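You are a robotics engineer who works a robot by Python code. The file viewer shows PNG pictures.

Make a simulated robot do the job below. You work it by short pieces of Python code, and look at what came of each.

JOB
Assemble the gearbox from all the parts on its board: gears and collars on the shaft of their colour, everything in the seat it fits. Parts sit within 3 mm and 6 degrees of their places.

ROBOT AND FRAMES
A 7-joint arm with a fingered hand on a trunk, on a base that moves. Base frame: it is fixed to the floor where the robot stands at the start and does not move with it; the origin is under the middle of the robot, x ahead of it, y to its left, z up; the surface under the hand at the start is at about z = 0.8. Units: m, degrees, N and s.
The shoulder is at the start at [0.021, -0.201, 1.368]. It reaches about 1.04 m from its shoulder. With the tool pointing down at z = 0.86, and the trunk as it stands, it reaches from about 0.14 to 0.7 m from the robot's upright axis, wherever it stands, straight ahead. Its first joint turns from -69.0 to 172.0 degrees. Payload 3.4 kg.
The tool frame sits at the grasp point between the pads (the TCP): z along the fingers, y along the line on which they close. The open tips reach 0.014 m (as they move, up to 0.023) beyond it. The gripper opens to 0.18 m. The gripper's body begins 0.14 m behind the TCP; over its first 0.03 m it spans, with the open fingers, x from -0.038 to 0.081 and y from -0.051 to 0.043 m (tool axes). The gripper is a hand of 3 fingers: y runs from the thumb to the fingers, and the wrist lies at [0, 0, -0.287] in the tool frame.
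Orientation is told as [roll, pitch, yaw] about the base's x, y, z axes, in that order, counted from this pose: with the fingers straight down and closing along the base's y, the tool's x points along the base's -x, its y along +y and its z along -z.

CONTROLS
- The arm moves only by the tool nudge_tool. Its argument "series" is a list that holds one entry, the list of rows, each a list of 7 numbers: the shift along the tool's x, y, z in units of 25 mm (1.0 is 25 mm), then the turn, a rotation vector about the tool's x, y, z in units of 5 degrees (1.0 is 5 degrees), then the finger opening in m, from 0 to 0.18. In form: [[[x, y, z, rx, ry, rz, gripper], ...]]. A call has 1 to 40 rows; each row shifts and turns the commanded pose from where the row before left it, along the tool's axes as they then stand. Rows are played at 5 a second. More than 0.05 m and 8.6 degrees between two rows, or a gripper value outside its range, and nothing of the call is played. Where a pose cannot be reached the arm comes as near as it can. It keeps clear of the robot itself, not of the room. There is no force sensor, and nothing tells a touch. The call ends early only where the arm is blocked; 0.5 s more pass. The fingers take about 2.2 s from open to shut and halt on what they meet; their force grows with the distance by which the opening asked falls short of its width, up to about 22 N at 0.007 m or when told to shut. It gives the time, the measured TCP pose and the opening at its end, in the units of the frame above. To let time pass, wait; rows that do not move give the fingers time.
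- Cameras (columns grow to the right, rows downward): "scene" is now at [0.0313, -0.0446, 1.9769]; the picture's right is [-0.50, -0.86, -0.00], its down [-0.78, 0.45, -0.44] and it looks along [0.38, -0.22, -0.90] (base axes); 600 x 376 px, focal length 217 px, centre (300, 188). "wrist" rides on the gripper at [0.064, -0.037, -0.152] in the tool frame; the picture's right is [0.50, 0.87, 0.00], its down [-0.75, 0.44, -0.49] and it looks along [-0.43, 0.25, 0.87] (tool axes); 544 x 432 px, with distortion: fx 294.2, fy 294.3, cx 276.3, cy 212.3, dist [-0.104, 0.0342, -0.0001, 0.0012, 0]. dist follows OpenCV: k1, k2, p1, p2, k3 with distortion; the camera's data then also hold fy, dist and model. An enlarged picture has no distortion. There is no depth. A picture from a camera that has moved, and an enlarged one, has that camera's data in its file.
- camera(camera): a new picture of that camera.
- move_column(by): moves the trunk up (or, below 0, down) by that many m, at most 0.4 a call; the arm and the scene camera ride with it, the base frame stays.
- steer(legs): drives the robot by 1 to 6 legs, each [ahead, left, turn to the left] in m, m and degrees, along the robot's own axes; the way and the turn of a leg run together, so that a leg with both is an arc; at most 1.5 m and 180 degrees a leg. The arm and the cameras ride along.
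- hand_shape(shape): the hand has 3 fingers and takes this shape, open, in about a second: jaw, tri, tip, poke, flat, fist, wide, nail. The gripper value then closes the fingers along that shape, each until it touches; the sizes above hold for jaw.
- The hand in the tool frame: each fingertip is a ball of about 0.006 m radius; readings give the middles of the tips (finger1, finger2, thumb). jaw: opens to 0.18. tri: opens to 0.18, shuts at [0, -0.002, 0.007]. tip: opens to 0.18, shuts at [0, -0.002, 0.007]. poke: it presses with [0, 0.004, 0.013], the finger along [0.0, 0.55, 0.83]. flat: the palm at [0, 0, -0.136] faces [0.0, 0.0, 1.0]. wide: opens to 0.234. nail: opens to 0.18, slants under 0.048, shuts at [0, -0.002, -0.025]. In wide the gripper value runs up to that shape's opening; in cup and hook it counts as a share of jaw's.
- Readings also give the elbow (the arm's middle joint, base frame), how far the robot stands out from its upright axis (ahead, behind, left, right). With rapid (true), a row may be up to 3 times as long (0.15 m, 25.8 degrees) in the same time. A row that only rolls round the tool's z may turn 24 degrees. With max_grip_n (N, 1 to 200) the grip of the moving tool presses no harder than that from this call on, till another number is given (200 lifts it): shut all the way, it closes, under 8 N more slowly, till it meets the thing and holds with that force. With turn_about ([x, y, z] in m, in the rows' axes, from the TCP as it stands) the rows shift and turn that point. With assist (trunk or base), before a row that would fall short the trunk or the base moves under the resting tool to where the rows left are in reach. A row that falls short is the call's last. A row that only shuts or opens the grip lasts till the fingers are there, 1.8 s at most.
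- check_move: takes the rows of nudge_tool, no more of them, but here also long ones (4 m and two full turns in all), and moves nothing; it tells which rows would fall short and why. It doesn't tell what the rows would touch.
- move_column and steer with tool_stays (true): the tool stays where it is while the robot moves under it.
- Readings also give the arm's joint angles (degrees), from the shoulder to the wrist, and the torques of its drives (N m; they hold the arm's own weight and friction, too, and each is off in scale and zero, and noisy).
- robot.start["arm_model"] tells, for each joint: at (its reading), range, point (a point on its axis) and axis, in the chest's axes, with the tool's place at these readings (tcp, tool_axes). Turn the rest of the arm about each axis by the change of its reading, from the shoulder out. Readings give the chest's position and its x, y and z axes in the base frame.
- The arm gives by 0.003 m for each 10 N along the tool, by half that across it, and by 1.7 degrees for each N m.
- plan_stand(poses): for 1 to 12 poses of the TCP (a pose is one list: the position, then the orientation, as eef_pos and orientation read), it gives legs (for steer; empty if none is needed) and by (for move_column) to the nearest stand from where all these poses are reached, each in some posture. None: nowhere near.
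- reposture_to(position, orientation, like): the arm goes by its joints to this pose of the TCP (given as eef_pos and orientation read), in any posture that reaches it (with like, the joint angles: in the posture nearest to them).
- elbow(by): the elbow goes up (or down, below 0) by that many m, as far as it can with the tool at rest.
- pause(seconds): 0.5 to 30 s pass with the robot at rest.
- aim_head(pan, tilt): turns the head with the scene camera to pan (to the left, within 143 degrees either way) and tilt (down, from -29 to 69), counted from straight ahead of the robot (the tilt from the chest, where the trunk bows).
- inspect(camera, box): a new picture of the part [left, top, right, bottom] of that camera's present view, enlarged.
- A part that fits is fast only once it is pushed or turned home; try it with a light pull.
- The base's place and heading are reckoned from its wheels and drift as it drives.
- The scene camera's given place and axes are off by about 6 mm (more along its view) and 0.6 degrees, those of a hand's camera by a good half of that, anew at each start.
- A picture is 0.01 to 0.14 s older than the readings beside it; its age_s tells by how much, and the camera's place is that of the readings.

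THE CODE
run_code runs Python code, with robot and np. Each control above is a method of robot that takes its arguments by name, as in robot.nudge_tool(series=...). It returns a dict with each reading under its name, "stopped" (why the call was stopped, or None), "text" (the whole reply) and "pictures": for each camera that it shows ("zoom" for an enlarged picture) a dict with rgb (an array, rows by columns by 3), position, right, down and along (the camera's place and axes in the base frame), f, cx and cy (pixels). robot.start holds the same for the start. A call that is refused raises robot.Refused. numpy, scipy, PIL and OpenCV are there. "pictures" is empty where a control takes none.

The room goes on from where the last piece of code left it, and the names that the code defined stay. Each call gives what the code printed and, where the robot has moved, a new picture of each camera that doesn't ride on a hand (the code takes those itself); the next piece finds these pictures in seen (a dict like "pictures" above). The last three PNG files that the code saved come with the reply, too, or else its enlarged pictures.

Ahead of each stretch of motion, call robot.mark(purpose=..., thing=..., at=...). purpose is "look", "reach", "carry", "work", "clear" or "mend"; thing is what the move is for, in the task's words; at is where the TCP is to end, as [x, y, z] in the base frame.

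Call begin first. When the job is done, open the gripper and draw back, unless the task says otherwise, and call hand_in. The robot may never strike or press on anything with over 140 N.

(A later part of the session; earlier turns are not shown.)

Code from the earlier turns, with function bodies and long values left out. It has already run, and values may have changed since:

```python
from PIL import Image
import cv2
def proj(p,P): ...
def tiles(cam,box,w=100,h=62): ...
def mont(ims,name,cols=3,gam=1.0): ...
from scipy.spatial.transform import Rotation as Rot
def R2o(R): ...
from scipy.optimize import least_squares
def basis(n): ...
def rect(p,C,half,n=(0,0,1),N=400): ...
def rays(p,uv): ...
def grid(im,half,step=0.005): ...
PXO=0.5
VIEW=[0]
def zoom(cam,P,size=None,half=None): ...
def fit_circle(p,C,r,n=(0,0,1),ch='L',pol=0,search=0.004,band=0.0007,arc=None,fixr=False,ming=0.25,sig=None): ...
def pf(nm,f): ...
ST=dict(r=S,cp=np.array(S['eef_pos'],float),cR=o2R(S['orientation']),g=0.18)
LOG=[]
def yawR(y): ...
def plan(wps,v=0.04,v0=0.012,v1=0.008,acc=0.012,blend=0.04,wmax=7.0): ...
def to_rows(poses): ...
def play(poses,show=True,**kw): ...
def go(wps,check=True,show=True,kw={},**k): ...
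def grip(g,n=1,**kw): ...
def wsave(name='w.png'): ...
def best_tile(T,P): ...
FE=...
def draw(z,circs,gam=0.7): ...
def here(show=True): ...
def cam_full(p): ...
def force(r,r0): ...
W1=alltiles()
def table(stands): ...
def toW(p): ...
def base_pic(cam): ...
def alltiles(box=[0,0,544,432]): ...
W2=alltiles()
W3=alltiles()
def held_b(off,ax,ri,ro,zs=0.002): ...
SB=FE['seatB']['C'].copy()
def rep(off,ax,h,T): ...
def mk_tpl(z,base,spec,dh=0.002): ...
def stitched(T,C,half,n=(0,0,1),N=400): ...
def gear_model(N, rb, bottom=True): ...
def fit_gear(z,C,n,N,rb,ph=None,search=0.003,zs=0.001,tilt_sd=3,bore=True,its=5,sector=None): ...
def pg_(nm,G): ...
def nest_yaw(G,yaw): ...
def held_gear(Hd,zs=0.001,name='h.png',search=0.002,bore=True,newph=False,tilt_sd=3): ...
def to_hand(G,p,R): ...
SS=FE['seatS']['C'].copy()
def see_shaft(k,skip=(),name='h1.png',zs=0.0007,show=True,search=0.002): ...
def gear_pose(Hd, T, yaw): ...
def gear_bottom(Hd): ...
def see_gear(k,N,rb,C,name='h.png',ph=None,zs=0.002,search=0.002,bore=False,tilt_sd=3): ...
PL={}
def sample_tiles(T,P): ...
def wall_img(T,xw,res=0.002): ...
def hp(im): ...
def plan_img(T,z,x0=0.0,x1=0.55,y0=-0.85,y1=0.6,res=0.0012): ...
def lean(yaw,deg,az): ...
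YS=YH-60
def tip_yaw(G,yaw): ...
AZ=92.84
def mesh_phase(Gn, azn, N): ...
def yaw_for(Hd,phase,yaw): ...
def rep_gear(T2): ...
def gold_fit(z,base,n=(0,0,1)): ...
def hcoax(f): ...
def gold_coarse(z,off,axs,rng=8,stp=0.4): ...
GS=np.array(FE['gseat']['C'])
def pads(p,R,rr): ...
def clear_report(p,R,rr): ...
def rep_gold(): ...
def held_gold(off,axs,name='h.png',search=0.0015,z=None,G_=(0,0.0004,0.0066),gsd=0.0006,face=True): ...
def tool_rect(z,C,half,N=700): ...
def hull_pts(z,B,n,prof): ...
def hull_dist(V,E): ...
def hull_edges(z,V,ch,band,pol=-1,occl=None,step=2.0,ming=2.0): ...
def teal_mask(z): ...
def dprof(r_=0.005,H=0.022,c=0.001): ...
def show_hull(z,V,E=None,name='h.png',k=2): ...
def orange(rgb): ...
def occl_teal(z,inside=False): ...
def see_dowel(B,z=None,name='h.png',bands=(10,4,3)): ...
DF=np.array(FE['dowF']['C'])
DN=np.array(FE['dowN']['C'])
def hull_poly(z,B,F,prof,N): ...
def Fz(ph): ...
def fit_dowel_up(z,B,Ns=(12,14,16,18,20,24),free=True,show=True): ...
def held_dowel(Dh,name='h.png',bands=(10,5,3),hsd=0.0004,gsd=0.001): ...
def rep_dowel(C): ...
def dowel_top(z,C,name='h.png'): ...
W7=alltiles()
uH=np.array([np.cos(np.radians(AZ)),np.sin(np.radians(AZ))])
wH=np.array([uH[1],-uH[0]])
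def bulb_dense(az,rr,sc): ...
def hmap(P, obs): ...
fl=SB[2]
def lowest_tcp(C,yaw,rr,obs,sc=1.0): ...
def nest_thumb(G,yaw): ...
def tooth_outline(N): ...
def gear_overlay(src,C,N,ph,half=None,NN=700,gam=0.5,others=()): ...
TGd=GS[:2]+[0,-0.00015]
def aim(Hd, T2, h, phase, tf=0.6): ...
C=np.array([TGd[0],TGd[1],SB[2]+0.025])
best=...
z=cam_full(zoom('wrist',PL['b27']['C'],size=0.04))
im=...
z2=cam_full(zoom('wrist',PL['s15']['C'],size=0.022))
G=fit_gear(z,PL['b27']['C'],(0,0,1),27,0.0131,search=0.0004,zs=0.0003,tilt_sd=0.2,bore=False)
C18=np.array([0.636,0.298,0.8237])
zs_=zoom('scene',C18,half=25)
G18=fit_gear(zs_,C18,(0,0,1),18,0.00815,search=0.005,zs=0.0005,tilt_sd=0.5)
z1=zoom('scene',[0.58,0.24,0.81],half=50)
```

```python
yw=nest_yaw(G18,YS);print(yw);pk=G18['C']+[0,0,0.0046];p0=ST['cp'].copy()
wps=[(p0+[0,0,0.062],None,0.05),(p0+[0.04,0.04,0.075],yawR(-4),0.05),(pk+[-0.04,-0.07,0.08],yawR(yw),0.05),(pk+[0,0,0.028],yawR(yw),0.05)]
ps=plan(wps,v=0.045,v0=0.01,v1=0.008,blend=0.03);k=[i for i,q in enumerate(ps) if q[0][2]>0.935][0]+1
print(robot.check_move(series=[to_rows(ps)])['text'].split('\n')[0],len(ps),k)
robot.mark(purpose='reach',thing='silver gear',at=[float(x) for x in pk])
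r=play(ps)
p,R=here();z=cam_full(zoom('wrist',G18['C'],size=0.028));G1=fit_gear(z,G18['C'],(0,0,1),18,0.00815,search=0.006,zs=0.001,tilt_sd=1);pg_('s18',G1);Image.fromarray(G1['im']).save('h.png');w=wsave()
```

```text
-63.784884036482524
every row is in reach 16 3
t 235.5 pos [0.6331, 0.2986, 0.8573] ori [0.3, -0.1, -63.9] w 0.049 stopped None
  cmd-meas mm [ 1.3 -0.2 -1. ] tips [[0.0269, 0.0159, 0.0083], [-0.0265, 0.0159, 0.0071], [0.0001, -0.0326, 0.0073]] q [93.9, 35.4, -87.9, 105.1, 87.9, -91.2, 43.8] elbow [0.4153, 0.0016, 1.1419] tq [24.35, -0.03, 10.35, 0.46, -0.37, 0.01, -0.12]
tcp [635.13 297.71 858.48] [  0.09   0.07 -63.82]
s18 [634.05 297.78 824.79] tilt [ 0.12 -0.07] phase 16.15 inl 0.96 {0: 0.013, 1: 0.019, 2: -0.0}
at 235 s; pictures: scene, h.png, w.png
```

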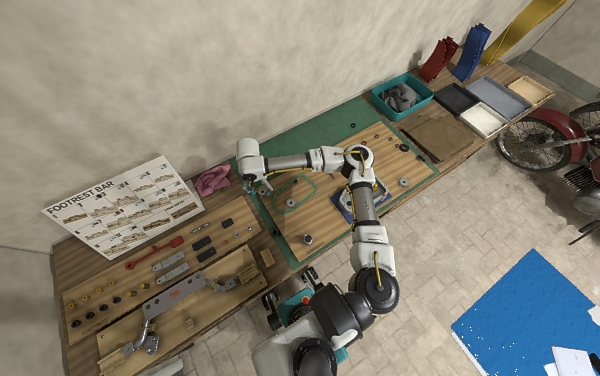

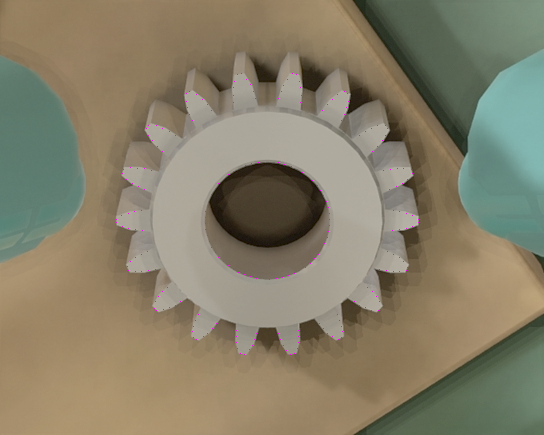

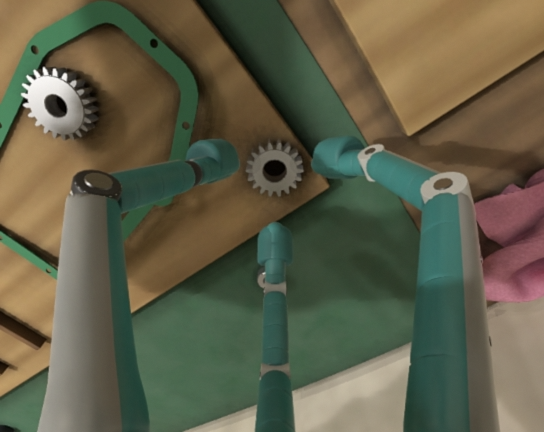

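```python
def descend_on(G1,yw,g0,g1,name,dz=0.0046):
    pk=G1['C']+[0,0,dz]
    r=go([(pk+[0,0,0.016],yawR(yw),g0),(pk,yawR(yw),g1)],v=0.014,v0=0.008,v1=0.005,blend=0.006,show=False)
    p,R=here();z=cam_full(zoom('wrist',G1['C'],size=(G1['N']+9)/1000));G2=fit_gear(z,G1['C'],(0,0,1),G1['N'],G1['rb'],ph=G1['ph'],search=0.003,zs=0.001,tilt_sd=1);pg_(name,G2);Image.fromarray(G2['im']).save('h.png')
    print('gear in tool',np.round(R.T@(G2['C']-p)*1000,2),'yaw want',round(nest_yaw(G2,yw),2),'force',force(LOG[-1],LOG[-2]));return G2
G2=descend_on(G1,nest_yaw(G1,YS),0.048,0.046,'s18')
```

```text
tcp [634.91 296.63 827.58] [  0.12   0.18 -63.79]
s18 [634.94 296.92 823.01] tilt [ 0.09 -0.21] phase 16.14 inl 0.97 {0: 0.003, 1: -0.019, 2: -0.019}
gear in tool [0.23 0.14 4.57] yaw want -63.86 force [-1.   0.1  1. ]
at 237 s; pictures: scene, h.png
```

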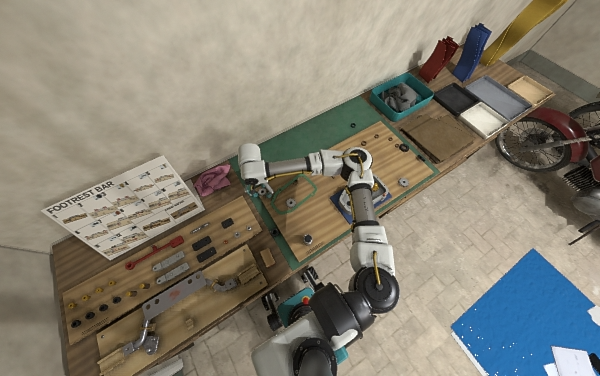

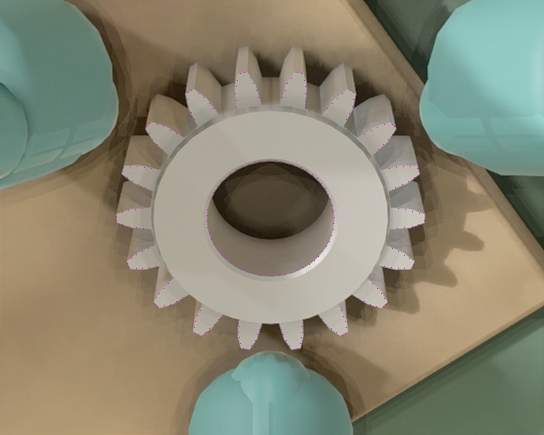

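```python
def obs_for(placed):
    o=[(SB,0.0288,fl+0.0186),(SB,0.0119,fl+0.0306),(SB,0.011,fl+0.0426),(SB,0.010,fl+0.0546),(SB,0.0085,0.908),(DN,0.005,0.876),(DF,0.005,0.876),(SS,0.0168,fl+0.0188),(SS,0.008,fl+0.0306),(SS,0.007,fl+0.0426),(SS,0.006,fl+0.0546),(SS,0.005,0.908),(GS,0.0208,fl+0.0189),(GS,0.0074,fl+0.0438)]
    T={'s18':(SS,18,30.8),'b24':(SB,24,30.6),'s21':(SS,21,42.8),'b21':(SB,21,42.6),'s24':(SS,24,54.8),'b18':(SB,18,54.6)}
    return o+[(T[k][0],(T[k][1]+1.8)/1000,fl+T[k][2]/1000) for k in placed]
def entry(C,N,step,placed,yaws):
    o=obs_for(placed)
    for sc,dr in((0.72,0),(1,0),(0.86,3.5)):
        print('   ',sc,dr,[ (y,round(step-((lowest_tcp(C,y,N+3.8+dr,o,sc).max()-fl)*1000-4.3-12),1)) for y in yaws])
Yb=list(range(-42,-6,5));Ys=list(range(-77,-36,5))
print('b24 before s18');entry(SB,24,30.6,[],Yb)
print('b24 after s18');entry(SB,24,30.6,['s18'],Yb)
print('s18 after b24');entry(SS,18,30.6,['b24'],Ys)
print('b21 before s21');entry(SB,21,42.6,['s18','b24'],Yb)
print('b21 after s21');entry(SB,21,42.6,['s18','b24','s21'],Yb)
print('s21 after b21');entry(SS,21,42.6,['s18','b24','b21'],Ys)
Yb2=list(range(-42,10,5))
print('b18 before s24');entry(SB,18,54.6,['s18','b24','s21','b21'],Yb2)
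print('s24 after b18');entry(SS,24,54.6,['s18','b24','s21','b21','b18'],Ys)
```

```text
b24 before s18
    0.72 0 [(-42, np.float64(-38.4)), (-37, np.float64(-36.1)), (-32, np.float64(-6.0)), (-27, np.float64(11.9)), (-22, np.float64(11.8)), (-17, np.float64(-9.5)), (-12, np.float64(-11.8)), (-7, np.float64(-12.8))]
    1 0 [(-42, np.float64(-41.5)), (-37, np.float64(-38.3)), (-32, np.float64(-7.3)), (-27, np.float64(8.4)), (-22, np.float64(8.2)), (-17, np.float64(-11.7)), (-12, np.float64(-14.9)), (-7, np.float64(-16.2))]
    0.86 3.5 [(-42, np.float64(-40.1)), (-37, np.float64(-37.7)), (-32, np.float64(-7.6)), (-27, np.float64(10.2)), (-22, np.float64(10.0)), (-17, np.float64(-11.8)), (-12, np.float64(-14.1)), (-7, np.float64(-14.9))]
b24 after s18
    0.72 0 [(-42, np.float64(-38.4)), (-37, np.float64(-36.1)), (-32, np.float64(-6.0)), (-27, np.float64(0.0)), (-22, np.float64(0.6)), (-17, np.float64(-9.5)), (-12, np.float64(-11.8)), (-7, np.float64(-12.8))]
    1 0 [(-42, np.float64(-41.5)), (-37, np.float64(-38.3)), (-32, np.float64(-7.3)), (-27, np.float64(-3.5)), (-22, np.float64(-2.8)), (-17, np.float64(-11.7)), (-12, np.float64(-14.9)), (-7, np.float64(-16.2))]
    0.86 3.5 [(-42, np.float64(-40.1)), (-37, np.float64(-37.7)), (-32, np.float64(-7.6)), (-27, np.float64(-1.7)), (-22, np.float64(-0.7)), (-17, np.float64(-11.8)), (-12, np.float64(-14.1)), (-7, np.float64(-14.9))]
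s18 after b24
    0.72 0 [(-77, np.float64(0.1)), (-72, np.float64(0.6)), (-67, np.float64(1.5)), (-62, np.float64(3.2)), (-57, np.float64(6.7)), (-52, np.float64(3.1)), (-47, np.float64(1.5)), (-42, np.float64(0.5)), (-37, np.float64(0.1))]
    1 0 [(-77, np.float64(-3.5)), (-72, np.float64(-2.7)), (-67, np.float64(-1.5)), (-62, np.float64(0.8)), (-57, np.float64(5.7)), (-52, np.float64(0.7)), (-47, np.float64(-1.6)), (-42, np.float64(-2.9)), (-37, np.float64(-3.5))]
    0.86 3.5 [(-77, np.float64(-1.5)), (-72, np.float64(-0.9)), (-67, np.float64(0.4)), (-62, np.float64(2.9)), (-57, np.float64(14.5)), (-52, np.float64(2.7)), (-47, np.float64(0.3)), (-42, np.float64(-0.9)), (-37, np.float64(-1.5))]
b21 before s21
    0.72 0 [(-42, np.float64(-25.6)), (-37, np.float64(-20.4)), (-32, np.float64(11.4)), (-27, np.float64(11.9)), (-22, np.float64(12.5)), (-17, np.float64(6.2)), (-12, np.float64(1.5)), (-7, np.float64(0.0))]
    1 0 [(-42, np.float64(-28.4)), (-37, np.float64(-21.7)), (-32, np.float64(8.3)), (-27, np.float64(8.3)), (-22, np.float64(9.2)), (-17, np.float64(4.9)), (-12, np.float64(-1.1)), (-7, np.float64(-3.1))]
    0.86 3.5 [(-42, np.float64(-28.1)), (-37, np.float64(-25.2)), (-32, np.float64(4.7)), (-27, np.float64(10.3)), (-22, np.float64(10.9)), (-17, np.float64(1.1)), (-12, np.float64(-1.5)), (-7, np.float64(-2.6))]
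b21 after s21
    0.72 0 [(-42, np.float64(-25.6)), (-37, np.float64(-20.4)), (-32, np.float64(-0.1)), (-27, np.float64(-0.1)), (-22, np.float64(0.0)), (-17, np.float64(0.6)), (-12, np.float64(1.5)), (-7, np.float64(0.0))]
    1 0 [(-42, np.float64(-28.4)), (-37, np.float64(-21.7)), (-32, np.float64(-3.7)), (-27, np.float64(-3.7)), (-22, np.float64(-3.5)), (-17, np.float64(-2.8)), (-12, np.float64(-1.3)), (-7, np.float64(-3.1))]
    0.86 3.5 [(-42, np.float64(-28.1)), (-37, np.float64(-25.2)), (-32, np.float64(-1.9)), (-27, np.float64(-1.9)), (-22, np.float64(-1.7)), (-17, np.float64(-1.0)), (-12, np.float64(-1.5)), (-7, np.float64(-2.6))]
s21 after b21
    0.72 0 [(-77, np.float64(0.8)), (-72, np.float64(1.8)), (-67, np.float64(3.9)), (-62, np.float64(15.8)), (-57, np.float64(27.4)), (-52, np.float64(15.6)), (-47, np.float64(3.8)), (-42, np.float64(1.8)), (-37, np.float64(0.7))]
    1 0 [(-77, np.float64(-2.6)), (-72, np.float64(-1.1)), (-67, np.float64(1.9)), (-62, np.float64(13.6)), (-57, np.float64(25.1)), (-52, np.float64(13.3)), (-47, np.float64(1.6)), (-42, np.float64(-1.2)), (-37, np.float64(-2.6))]
    0.86 3.5 [(-77, np.float64(-0.8)), (-72, np.float64(0.9)), (-67, np.float64(4.2)), (-62, np.float64(16.2)), (-57, np.float64(27.9)), (-52, np.float64(15.9)), (-47, np.float64(3.7)), (-42, np.float64(0.8)), (-37, np.float64(-0.9))]
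b18 before s24
    0.72 0 [(-42, np.float64(-9.6)), (-37, np.float64(-3.7)), (-32, np.float64(11.9)), (-27, np.float64(11.9)), (-22, np.float64(12.0)), (-17, np.float64(12.5)), (-12, np.float64(13.5)), (-7, np.float64(15.2)), (-2, np.float64(13.3)), (3, np.float64(13.0)), (8, np.float64(13.3))]
    1 0 [(-42, np.float64(-11.3)), (-37, np.float64(-4.4)), (-32, np.float64(8.3)), (-27, np.float64(8.3)), (-22, np.float64(8.4)), (-17, np.float64(9.1)), (-12, np.float64(10.5)), (-7, np.float64(13.0)), (-2, np.float64(10.6)), (3, np.float64(10.2)), (8, np.float64(10.6))]
    0.86 3.5 [(-42, np.float64(-15.2)), (-37, np.float64(-11.8)), (-32, np.float64(10.1)), (-27, np.float64(10.1)), (-22, np.float64(10.3)), (-17, np.float64(10.9)), (-12, np.float64(12.0)), (-7, np.float64(10.3)), (-2, np.float64(9.6)), (3, np.float64(9.4)), (8, np.float64(9.6))]
s24 after b18
    0.72 0 [(-77, np.float64(2.0)), (-72, np.float64(4.8)), (-67, np.float64(16.8)), (-62, np.float64(28.8)), (-57, np.float64(40.6)), (-52, np.float64(28.6)), (-47, np.float64(16.6)), (-42, np.float64(4.6)), (-37, np.float64(1.9))]
    1 0 [(-77, np.float64(-0.8)), (-72, np.float64(3.1)), (-67, np.float64(15.1)), (-62, np.float64(27.1)), (-57, np.float64(38.8)), (-52, np.float64(26.8)), (-47, np.float64(14.8)), (-42, np.float64(2.7)), (-37, np.float64(-0.9))]
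    0.86 3.5 [(-77, np.float64(1.2)), (-72, np.float64(5.9)), (-67, np.float64(25.9)), (-62, np.float64(38.0)), (-57, np.float64(43.1)), (-52, np.float64(30.8)), (-47, np.float64(18.2)), (-42, np.float64(5.4)), (-37, np.float64(1.0))]
at 237 s; pictures: none, as the robot has not moved
```

```python
G18=G2
W8=alltiles()
RH={k:np.array(FE[k]['C'])[:2] for k in['rimA','rimB','rimC','rimD','rimE','rimF','rimG','dowF','dowN']}
HC=np.array([0.3835,-0.0935]);RH={k:v-HC for k,v in RH.items()}
Cg=np.array([0.56,0.18,0.818])
zsc=[zoom('scene',c,half=30) for c in([0.56,0.24,0.815],[0.57,0.12,0.82])]
ims=[grid(stitched(T,Cg,0.135,N=675),0.135,0.01) for T in(zsc,W8,W1,W2,W3,W7)]
mont(ims,'h.png',cols=3,gam=0.85)
```

```text
at 237 s; pictures: none, as the robot has not moved
```

View /workdir/runs/start0/h.png

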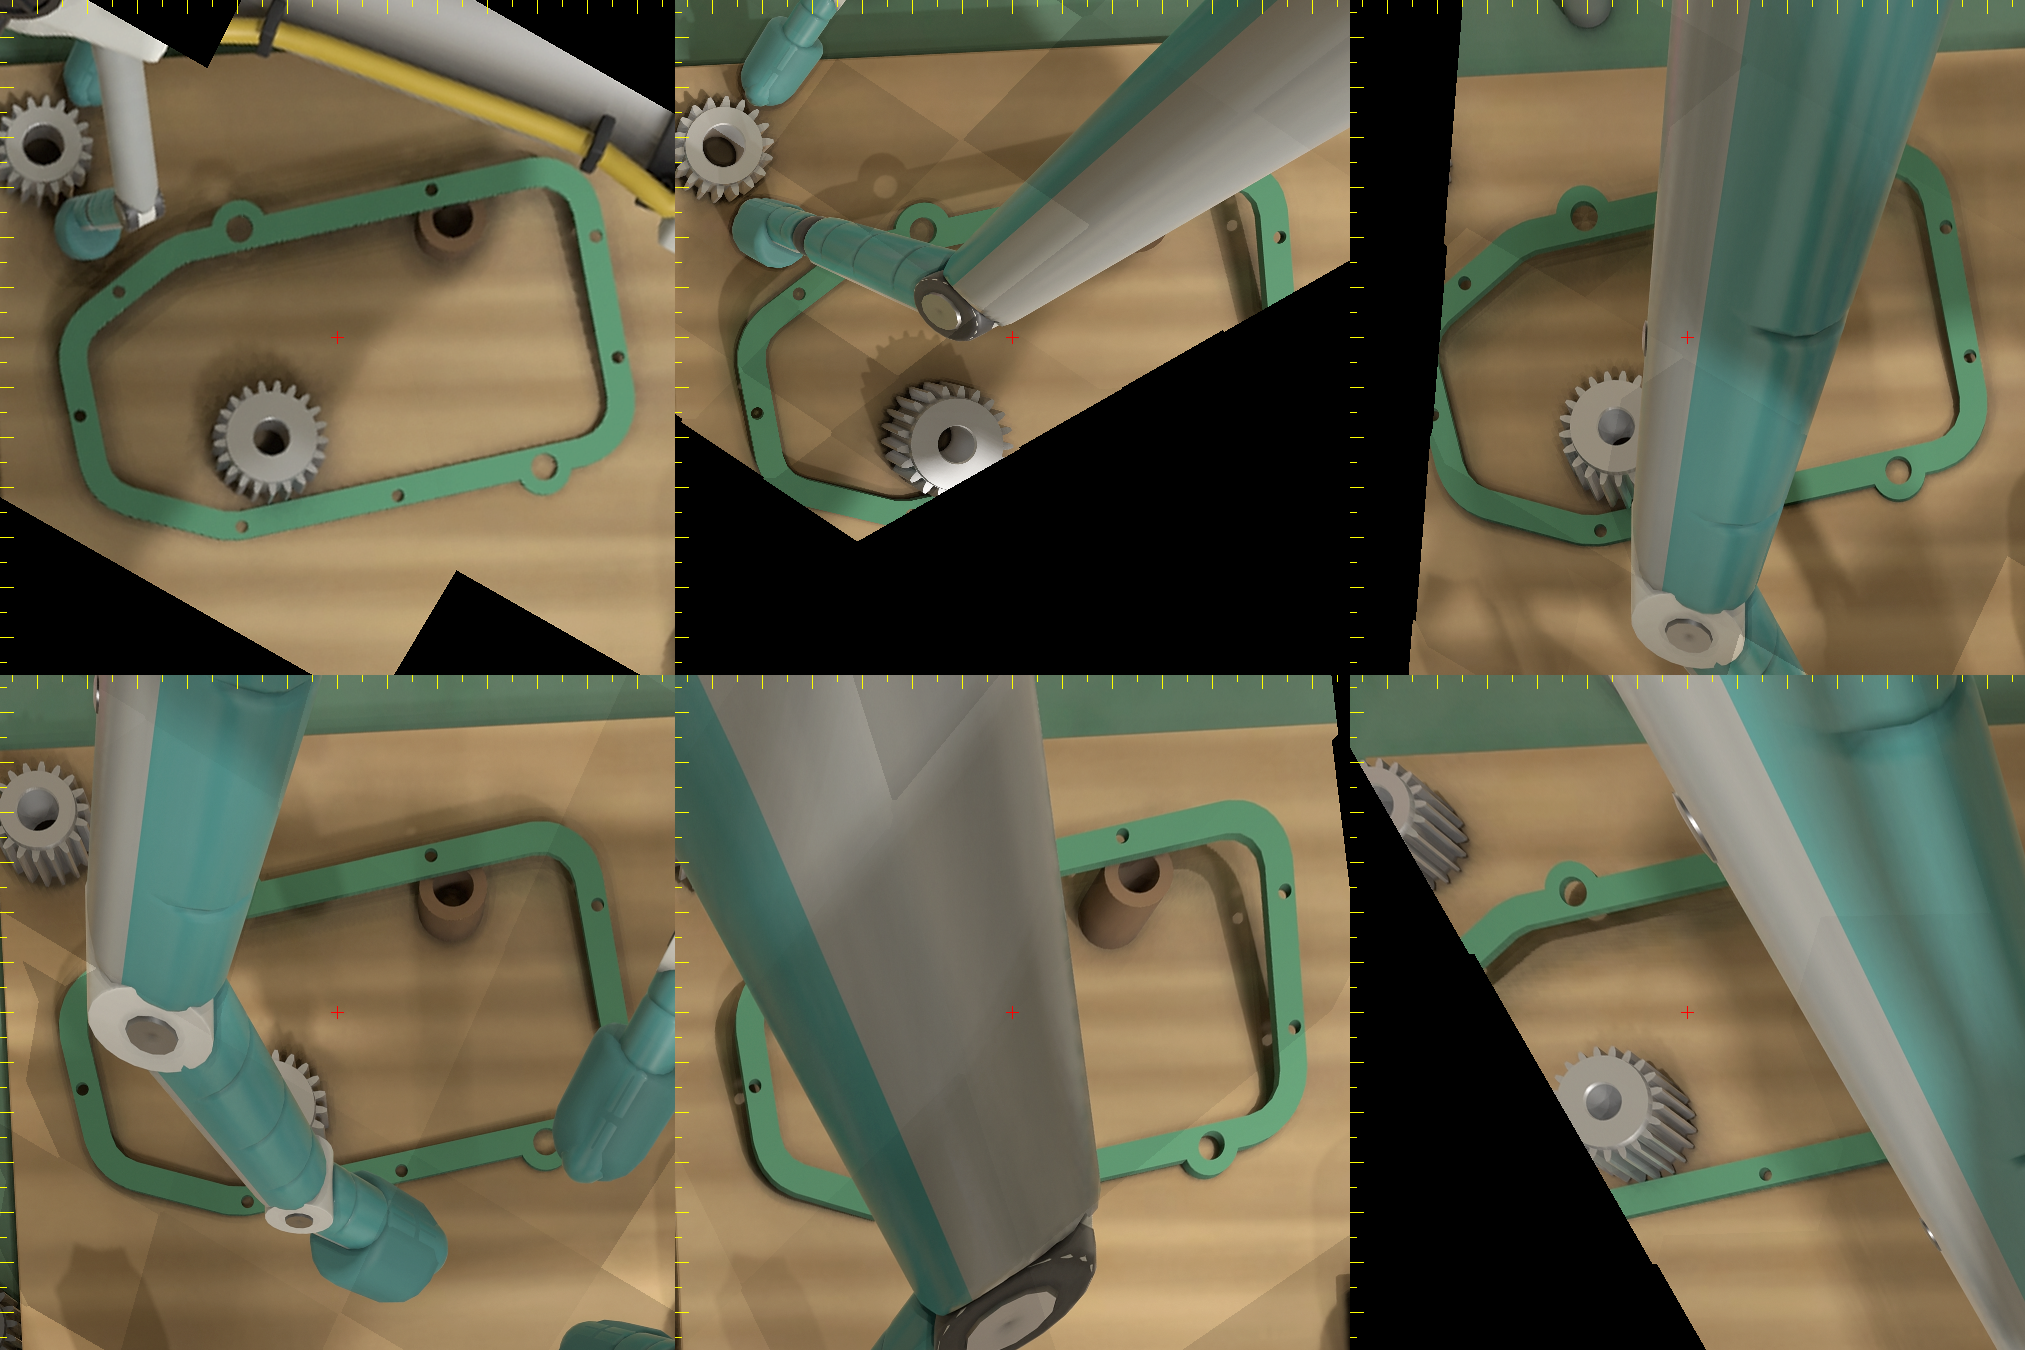

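```python
PN={0:dict(rimF=(80,415),rimG=(119,291),dowF=(239,228),rimC=(431,189),rimA=(595,236),rimB=(618,357),dowN=(544,466),rimD=(398,495),rimE=(242,526)),
1:dict(rimF=(757,413),rimG=(799,294),dowF=(922,230),rimA=(1280,237)),
2:dict(rimG=(1464,283),dowF=(1584,215),rimA=(1945,227),rimB=(1970,356),dowN=(1898,470),rimE=(1600,530)),
3:dict(rimF=(83,1089),rimC=(431,855),rimA=(597,904),rimD=(401,1170),rimE=(247,1201)),
4:dict(rimF=(755,1086),rimC=(1122,835),rimA=(1285,891),rimB=(1294,1027),dowN=(1211,1146)),
5:dict(dowF=(1573,891),rimD=(1765,1174))}
Ts=(zsc,W8,W1,W2,W3,W7);ob=[]
for i,d in PN.items():
    c=cam_full(Ts[i][0])['position']
    for k,(u,v) in d.items():
        P=Cg+np.array([(337-v%675)*0.27/674,(337-u%675)*0.27/674,0]);ob.append((i,k,c,P))
def gpose(x): return Cg+x[:3],Rot.from_rotvec(x[3:6]).as_matrix()
def res(x):
    C,F=gpose(x);o=[]
    for i,k,c,P in ob:
        X=C+F[:,:2]@RH[k];c2=c+x[6+3*i:9+3*i];d=(P-c);Q=c2+d*(X[2]-c2[2])/d[2];o+=list((Q-X)[:2]/0.0004)
    return np.array(o+list(x[6:]/0.001))
s=least_squares(res,np.concatenate([[0,0,0,0,0,0.15],np.zeros(18)]),x_scale=[.001]*3+[.01]*3+[.001]*18,loss='soft_l1');Cga,Fga=gpose(s.x)
print(np.round(Cga*1000,1),np.round(np.degrees(s.x[3:6]),2),'rms',s.fun[:-18].std()*0.4,np.round(s.x[6:].reshape(-1,3)*1000,1).tolist())
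for k in RH: print(k,np.round((Cga+Fga[:,:2]@RH[k])*1000,1))
q=cam_full(best_tile(W3,Cga+Fga[:,:2]@RH['dowN']));q2=cam_full(best_tile(W7,Cga+Fga[:,:2]@RH['dowF']));q3=cam_full(best_tile(W3,Cga+Fga[:,:2]@RH['rimC']));q4=cam_full(best_tile(W8,Cga+Fga[:,:2]@RH['dowF']))
cs=[(Cga+Fga[:,:2]@RH[k],FE[k]['r'],Fga[:,2]) for k in RH]
mont([draw(t,cs) for t in(q,q2,q3,q4)],'h.png',cols=2)
```

```text
[552.1 176.8 817.9] [ 0.22 -4.8   9.25] rms 0.15501838574995014 [[0.5, -0.3, 0.3], [0.4, 0.6, 0.6], [-0.2, 0.1, -0.2], [-0.4, 0.2, 0.1], [0.1, -0.8, -1.6], [-0.4, 0.1, 0.1]]
rimA [600.1  76.8 820.9]
rimB [553.4  66.8 816.9]
rimC [617.6 142.9 823. ]
rimD [499.  154.4 813.2]
rimE [486.6 217.1 812.9]
rimF [529.6 282.5 817.2]
rimG [577.6 267.3 821. ]
dowF [602.2 219.4 822.5]
dowN [510.6  95.5 813.6]
at 237 s; pictures: h.png
```

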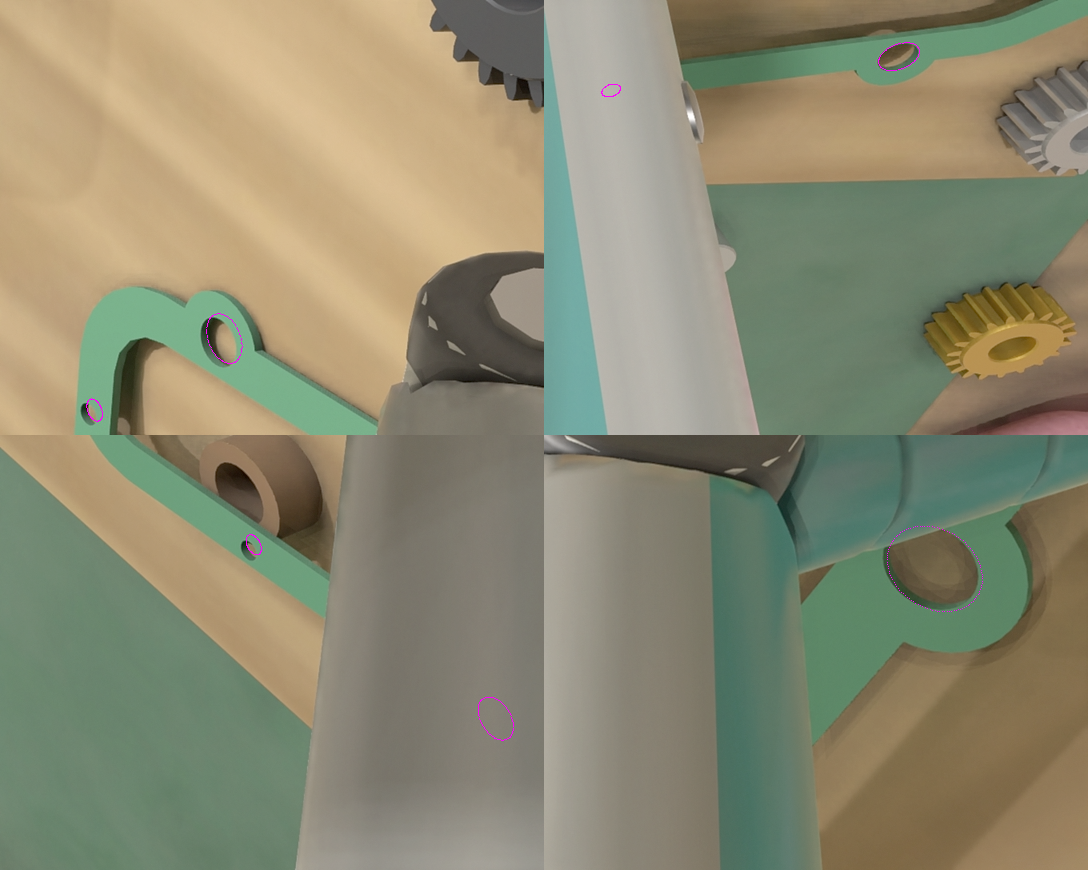

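```python
for k in RH: print(k,np.round([RH[k]@uH*1000,RH[k]@wH*1000],1),end='; ')
GK=dict(C=Cga+[0,0,0.0005],F=Fga,th=0.0015,rs=0.0026,rd=0.0054)
def gk_edges(GK,src,search=0.001,names=None):
    C,F=GK['C'],GK['F'];n=F[:,2];a,b,_=basis(n);out=[]
    if src=='wrist': bp=base_pic('wrist');bp['cam']='wrist';bp['view']=('wrist',VIEW[0]);bp=cam_full(bp)
    for k in names or RH:
        X=C+F[:,:2]@RH[k];r_=GK['rd'] if k[0]=='d' else GK['rs']
        if src=='wrist':
            u,v=proj(bp,X)
            if (X-bp['position'])@bp['along']<0.05 or not(6<u<538 and 6<v<426): continue
            z=cam_full(zoom('wrist',X,size=r_+0.006))
        else: z=cam_full(best_tile(src,X))
        u,v=proj(z,X);H,W=z['rgb'].shape[:2]
        if not(20<u<W-20 and 20<v<H-20): continue
        d=z['position']-X;az=np.degrees(np.arctan2(d@b,d@a));px=np.linalg.norm(d)/z['f'];sl=np.linalg.norm(np.cross(d,n))/(d@n)
        hw=max(25,np.degrees(np.arccos(min(0.95,GK['th']*sl/2/r_)))-12)
        c=z['rgb'].astype(float);gm=(c[...,1]-c[...,0]>10)&(c[...,1]-c[...,2]>0.45*(c[...,1]-c[...,0]))
        zz=dict(z);gi=np.clip((c[...,1]-c[...,0])/(c[...,1]+10),-0.05,0.3)*300;zz['rgb']=np.stack([gi*0,gi/2,gi*0],-1)
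        try:
            if search>0:
                dd=d-n*(d@n);X0=X+dd/np.linalg.norm(dd)*GK['th']*sl/2
                f0=fit_circle(zz,X0,r_-GK['th']*sl/4,n=n,ch='GR',pol=1,search=search,band=0.0007);X=X+f0['C']-X0
            fs=[fit_circle(zz,X-dz*n,r_,n=n,ch='GR',pol=1,search=0,arc=[az+o-hw,az+o+hw],band=0.0005,fixr=True) for dz,o in((0,0),(GK['th'],180))]
        except Exception: continue
        for f,bot in zip(fs,(0,1)):
            # keep points that have gasket green on their outside
            uc=proj(z,f['C']);dv=f['uv']-uc;dv/=np.linalg.norm(dv,axis=1)[:,None];Q=np.round(f['uv']+dv*max(4,0.0007/px)-PXO).astype(int);Q2=np.round(f['uv']-dv*max(3,0.0005/px)-PXO).astype(int)
            ok=gm[Q[:,1].clip(0,H-1),Q[:,0].clip(0,W-1)]&~gm[Q2[:,1].clip(0,H-1),Q2[:,0].clip(0,W-1)]
            if ok.sum()>0.45*hw: out.append(dict(k=k,bot=bot,pic=z,uv=f['uv'][ok],px=px))
    return out
def gk_fit(GK,E,free=False,tsd=5,show=True):
    C0,F0=GK['C'],GK['F'];DD=[rays(e['pic'],e['uv'][::2]) for e in E]
    def res(x,split=False):
        C=C0+x[:3];F=Rot.from_rotvec(x[3:6]).as_matrix()@F0;n=F[:,2];o=[]
        for e,d in zip(E,DD):
            c=C+F[:,:2]@RH[e['k']]-e['bot']*(GK['th']+x[6])*n;pos=e['pic']['position'];X=pos+d*(((c-pos)@n)/(d@n))[:,None]
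            o.append((np.linalg.norm(X-c,axis=1)-(GK['rd']+x[8] if e['k'][0]=='d' else GK['rs']+x[7]))/e['px'])
        if split: return o
        return np.concatenate(o+[x[3:5]/np.radians(tsd),x[6:]/(0.0003 if free else 1e-6)])
    s=least_squares(res,np.zeros(9),x_scale=[.001]*3+[.01]*3+[.0001]*3,loss='soft_l1',f_scale=0.7);x=s.x
    G=dict(C=C0+x[:3],F=Rot.from_rotvec(x[3:6]).as_matrix()@F0,th=GK['th']+x[6],rs=GK['rs']+x[7],rd=GK['rd']+x[8])
    if show: print('gasket',np.round(G['C']*1000,2),'rot',np.round(np.degrees(Rot.from_matrix(G['F']).as_rotvec()),2),'th/rs/rd',np.round(np.array([G['th'],G['rs'],G['rd']])*1000,2),{e['k']+'tb'[e['bot']]:round(float(np.sqrt((o**2).mean())),1) for e,o in zip(E,res(x,True))})
    return G
print()
for T in(W8,W1,W2,W3):
    G=GK
    for s_ in(0.002,0): E=gk_edges(G,T,s_);G=gk_fit(G,E,free=True,show=s_==0)
```

```text
rimA [-107.8   26.2]; rimB [-107.8  -21.8]; rimC [-46.8  57.2]; rimD [-10.7 -56.8]; rimE [ 53.2 -55.8]; rimF [1.081e+02 1.000e-01]; rimG [83.1 44.1]; dowF [31.2 58.2]; dowN [-70.7 -57.8]; 
gasket [551.77 176.12 817.39] rot [ 0.32 -4.53  9.23] th/rs/rd [1.08 2.48 5.24] {'rimAt': 0.2, 'rimAb': 0.3, 'rimFt': 0.6, 'rimFb': 0.9, 'rimGt': 0.3, 'rimGb': 0.6, 'dowFt': 0.2, 'dowFb': 0.4}
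gasket [552.05 176.55 818.33] rot [ 0.27 -4.67  9.29] th/rs/rd [1.35 2.51 5.36] {'rimAt': 0.2, 'rimAb': 0.1, 'rimBt': 0.9, 'rimBb': 0.7, 'rimEt': 0.4, 'rimEb': 0.2, 'rimGt': 0.4, 'rimGb': 0.1, 'dowFt': 0.4, 'dowFb': 0.1, 'dowNt': 0.3, 'dowNb': 0.3}
gasket [552.1  176.64 818.54] rot [ 0.31 -4.7   9.31] th/rs/rd [1.49 2.51 5.35] {'rimAt': 0.5, 'rimAb': 0.6, 'rimCt': 0.5, 'rimCb': 0.2, 'rimEt': 0.3, 'rimEb': 0.3, 'rimFt': 0.6, 'rimFb': 0.8, 'dowNt': 0.1, 'dowNb': 0.4}
gasket [552.03 177.53 819.28] rot [ 0.23 -4.81  9.32] th/rs/rd [0.73 2.12 5.11] {'rimAt': 0.3, 'rimAb': 0.4, 'rimBt': 0.4, 'rimBb': 0.5, 'rimCt': 0.5, 'rimCb': 0.3, 'rimFt': 0.8, 'rimFb': 0.7, 'dowNt': 0.2}
at 237 s; pictures: none, as the robot has not moved
```

```python
GK=dict(C=np.array([552.05,176.6,818.4])/1000,F=Rot.from_rotvec(np.radians([0.29,-4.68,9.3])).as_matrix(),th=0.0015,rs=0.00251,rd=0.00535)
RK=yawR(AZ-180)
def gk_gap(s0,t0,rr):
    # clearance (mm) of each pad from the strip and boss, hand axis at (s0,t0), in the gasket's plane
    o=[]
    for az in(30,150,-90):
        P=bulb_dense(az,rr,1.0)@RK.T*1000;P=P[(P[:,2]<-6)&(P[:,2]>-10.5)];ball=np.array([np.cos(np.radians(az)),np.sin(np.radians(az)),0])*rr@RK.T
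        th=np.radians(np.arange(0,360,10));Q=np.vstack([P[:,:2],ball[:2]+6*np.stack([np.cos(th),np.sin(th)],1)]);s=Q@uH+s0;t=Q@wH+t0
        o.append((round((np.abs(t-57)-5.5).min(),1),round((np.hypot(s-31.2,t-58.2)-10.6).min(),1)))
    return o
for s0 in(-5,-8):
  for t0,rr in((61.9,16.4),(61.5,16),(62,22),(63.5,22),(64,23.3),(65,23.3)): print(s0,t0,rr,gk_gap(s0,t0,rr))
q=cam_full(best_tile(W2,[0.607,0.135,0.822]));f=fit_circle(q,[0.607,0.134,0.8223],0.008,pol=1,search=0.006);pf('ring bore',f);L=GK['F'].T@(f['C']-GK['C']);print('ring s,t',L[:2]@uH*1000,L[:2]@wH*1000)
Image.fromarray(draw(q,[(f['C'],f['r']),(f['C'],0.0125)])).save('h.png')
```

```text
-5 61.9 16.4 [(np.float64(-0.3), np.float64(-0.2)), (np.float64(-0.3), np.float64(35.2)), (np.float64(0.0), np.float64(19.2))]
-5 61.5 16 [(np.float64(-0.9), np.float64(-0.4)), (np.float64(-0.9), np.float64(34.7)), (np.float64(0.0), np.float64(19.2))]
-5 62 22 [(np.float64(2.6), np.float64(-0.6)), (np.float64(2.6), np.float64(40.6)), (np.float64(5.5), np.float64(22.1))]
-5 63.5 22 [(np.float64(4.1), np.float64(0.7)), (np.float64(4.1), np.float64(41.0)), (np.float64(4.0), np.float64(21.2))]
-5 64 23.3 [(np.float64(5.2), np.float64(1.3)), (np.float64(5.2), np.float64(42.4)), (np.float64(4.8), np.float64(21.7))]
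-5 65 23.3 [(np.float64(6.2), np.float64(2.1)), (np.float64(6.2), np.float64(42.7)), (np.float64(3.8), np.float64(21.1))]
-8 61.9 16.4 [(np.float64(-0.3), np.float64(1.6)), (np.float64(-0.3), np.float64(38.1)), (np.float64(0.0), np.float64(21.9))]
-8 61.5 16 [(np.float64(-0.9), np.float64(1.4)), (np.float64(-0.9), np.float64(37.7)), (np.float64(0.0), np.float64(21.9))]
-8 62 22 [(np.float64(2.6), np.float64(1.0)), (np.float64(2.6), np.float64(43.5)), (np.float64(5.5), np.float64(24.6))]
-8 63.5 22 [(np.float64(4.1), np.float64(2.2)), (np.float64(4.1), np.float64(43.9)), (np.float64(4.0), np.float64(23.8))]
-8 64 23.3 [(np.float64(5.2), np.float64(2.6)), (np.float64(5.2), np.float64(45.3)), (np.float64(4.8), np.float64(24.2))]
-8 65 23.3 [(np.float64(6.2), np.float64(3.5)), (np.float64(6.2), np.float64(45.6)), (np.float64(3.8), np.float64(23.7))]
ring bore [606.42 134.1  822.3 ] r 8.05 rms 0.073 frac 0.68
ring s,t -52.99379222769607 44.368185288684636
at 237 s; pictures: h.png
```

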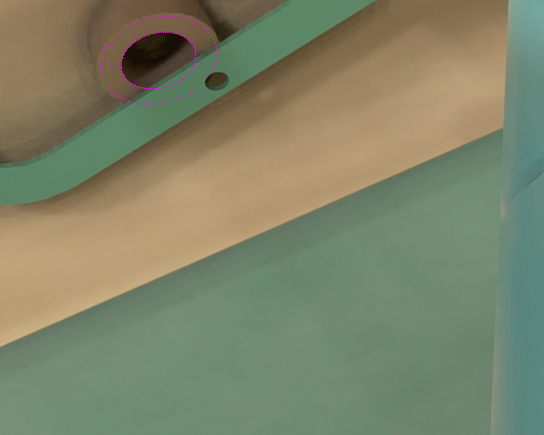

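```python
def gk_grasp(GK,s0=-10,t0=62.0,up=1.1):
    Rg=GK['F']@RK;ball=GK['C']+GK['F']@np.array([*((s0*uH+t0*wH)/1000),-GK['th']/2+up/1000]);return ball-Rg@np.array([0,0,0.007]),Rg
pk,Rk=gk_grasp(GK);print(pk,R2o(Rk));p0=ST['cp'].copy()
robot.mark(purpose='reach',thing='gasket',at=[float(x) for x in pk])
r=go([(p0+[0,0,0.035],None,0.046),(pk+[0,0.012,0.04],Rk,0.032),(pk+[0,0,0.022],Rk,0.032)],v=0.035,v0=0.01,v1=0.007,blend=0.02)
p,R=here();G=GK
for s_ in(0.003,0): E=gk_edges(G,'wrist',s_);G=gk_fit(G,E,tsd=0.3)
GK1=G;w=wsave()
def gk_show(G,name='h.png',half=110,extra=()):
    p,R=ST['cp'],ST['cR'];z=cam_full(zoom('wrist',p+R@[0,0,0.007],half=half));n=G['F'][:,2]
    im=draw(z,[(G['C']+G['F'][:,:2]@RH[k],G['rd'] if k[0]=='d' else G['rs'],n) for k in RH]+list(extra));Image.fromarray(cv2.resize(im,None,fx=2,fy=2,interpolation=cv2.INTER_CUBIC)).save(name)
gk_show(GK1)
```

```text
[0.61396542 0.17975261 0.8308324 ] [  4.67276862  -0.32202722 -77.86795164]
t 238.4 pos [0.6109, 0.1824, 0.8549] ori [4.9, -0.8, -78.3] w 0.0322 stopped None
  cmd-meas mm [ 3.1 -2.6 -2.1] tips [[0.019, 0.0113, 0.0067], [-0.0198, 0.0112, 0.0066], [0.0004, -0.022, 0.0073]] q [92.8, 53.2, -87.5, 117.1, 83.3, -88.5, 52.3] elbow [0.3386, -0.0894, 1.1358] tq [21.04, 1.36, 9.74, 0.96, -0.54, 0.17, -0.1]
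tcp [611.07 182.04 853.55] [  4.65  -0.75 -78.14]
gasket [549.75 177.23 817.86] rot [ 0.22 -4.55  9.26] th/rs/rd [1.5  2.51 5.35] {'rimAt': 0.8, 'rimAb': 1.5, 'rimCt': 0.6, 'rimCb': 1.0, 'rimDt': 0.6, 'rimDb': 0.2, 'rimGt': 0.4, 'rimGb': 0.8, 'dowFt': 0.5, 'dowFb': 0.2, 'dowNt': 0.4, 'dowNb': 0.3}
gasket [549.76 177.25 817.86] rot [ 0.21 -4.53  9.26] th/rs/rd [1.5  2.51 5.35] {'rimAt': 0.8, 'rimAb': 1.7, 'rimCt': 0.5, 'rimCb': 1.0, 'rimDt': 0.6, 'rimDb': 0.2, 'rimGt': 0.4, 'rimGb': 0.8, 'dowFt': 0.4, 'dowFb': 0.2, 'dowNt': 0.3, 'dowNb': 0.3}
at 238 s; pictures: scene, w.png, h.png
```

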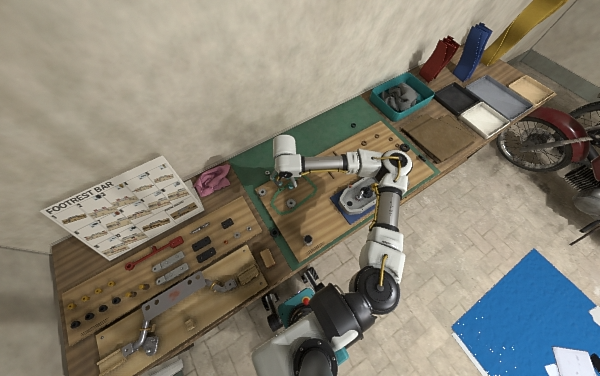

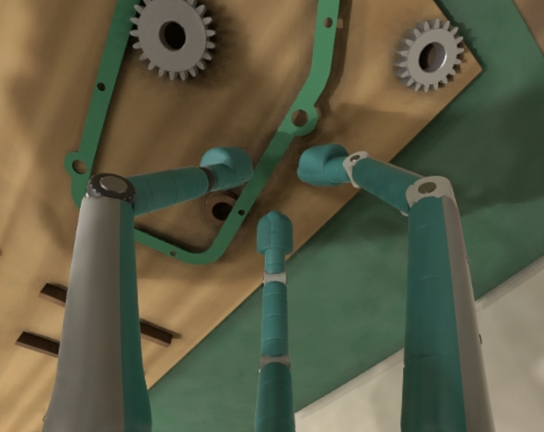

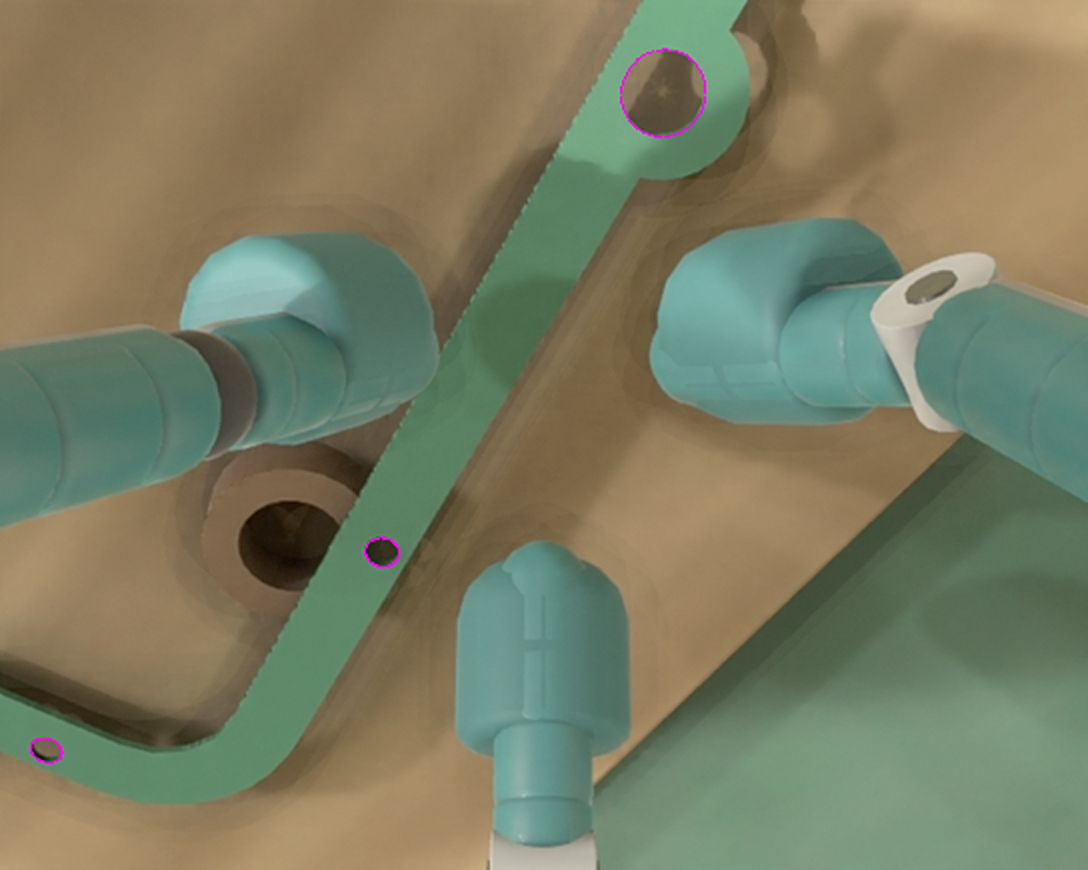

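```python
pk,Rk=gk_grasp(GK1);REF=LOG[-1]
r=go([(pk+[0,0,0.013],Rk,0.031),(pk,Rk,0.030)],v=0.01,v0=0.007,v1=0.004,blend=0.005,show=False)
p,R=here();G=GK1
for s_ in(0.002,0): E=gk_edges(G,'wrist',s_);G=gk_fit(G,E,tsd=0.3,show=s_==0)
GK2=G;gk_show(G)
def ball_in_gk(G):
    p,R=ST['cp'],ST['cR'];L=G['F'].T@(p+R@[0,0,0.007]-G['C']);print('ball centre s,t,up',np.round([L[:2]@uH*1000,L[:2]@wH*1000,(L[2]+G['th']/2)*1000],2),'hand vs gasket',np.round(np.degrees(Rot.from_matrix(G['F'].T@R@RK.T).as_rotvec()),2))
ball_in_gk(G);print(force(LOG[-1],REF),LOG[-1]['fingertips'])
```

```text
tcp [613.66 179.98 830.18] [  4.29  -0.25 -78.16]
gasket [551.88 177.46 817.6 ] rot [ 0.33 -4.61  9.22] th/rs/rd [1.5  2.51 5.35] {'rimAt': 0.9, 'rimAb': 1.5, 'rimCt': 0.8, 'rimCb': 0.9, 'rimDt': 0.6, 'rimDb': 0.2, 'rimGt': 0.5, 'rimGb': 1.0, 'dowFt': 0.6, 'dowFb': 0.3, 'dowNt': 0.4, 'dowNb': 0.3}
ball centre s,t,up [-10.5   61.72   1.33] hand vs gasket [-0.02  0.33 -0.21]
[-0.2  0.   0.4] [[0.0179, 0.0096, 0.0068], [-0.0189, 0.0111, 0.0068], [0.0004, -0.022, 0.0073]]
at 240 s; pictures: scene, h.png
```

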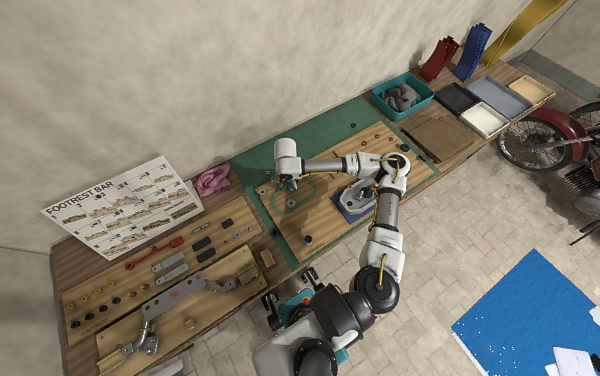

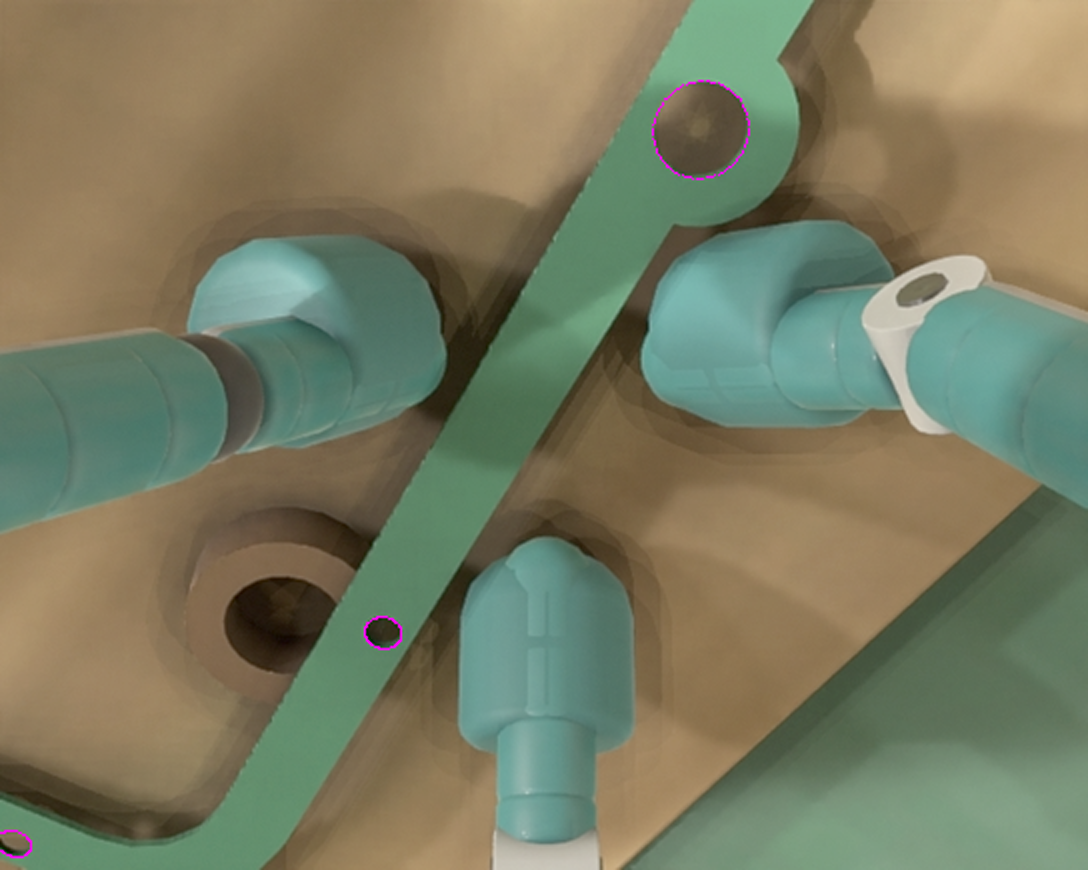

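```python
r=grip(0.0,max_grip_n=14)
p,R=here();G=GK2
for s_ in(0.004,0.001,0): E=gk_edges(G,'wrist',s_);G=gk_fit(G,E,tsd=5,show=s_==0)
GK3=G;gk_show(G);ball_in_gk(G);print(force(LOG[-1],REF))
```

```text
t 241.0 pos [0.6109, 0.1803, 0.8307] ori [4.3, -0.4, -78.1] w 0.0118 stopped None
  cmd-meas mm [ 2.8 -0.3 -0.5] tips [[0.0067, 0.0037, 0.0073], [-0.0018, 0.002, 0.0065], [-0.0002, -0.0114, 0.0061]] q [90.6, 53.3, -88.3, 116.3, 81.5, -86.6, 51.6] elbow [0.3371, -0.0919, 1.125] tq [21.22, 1.0, 10.03, 1.09, -0.49, 0.11, -0.08]
tcp [613.59 179.8  829.88] [  4.3   -0.25 -78.16]
gasket [551.51 179.18 820.54] rot [ 0.67 -7.09 10.85] th/rs/rd [1.5  2.51 5.35] {'rimAt': 0.8, 'rimAb': 1.7, 'rimCt': 0.2, 'rimCb': 0.3, 'rimDt': 0.7, 'rimDb': 0.3, 'rimGt': 1.0, 'rimGb': 1.1, 'dowFt': 0.6, 'dowFb': 0.2, 'dowNt': 0.5, 'dowNb': 0.4}
ball centre s,t,up [-14.14  60.8   -4.54] hand vs gasket [-0.21  2.81 -1.84]
[ 0.5 -0.  -0.8]
at 241 s; pictures: scene, h.png
```

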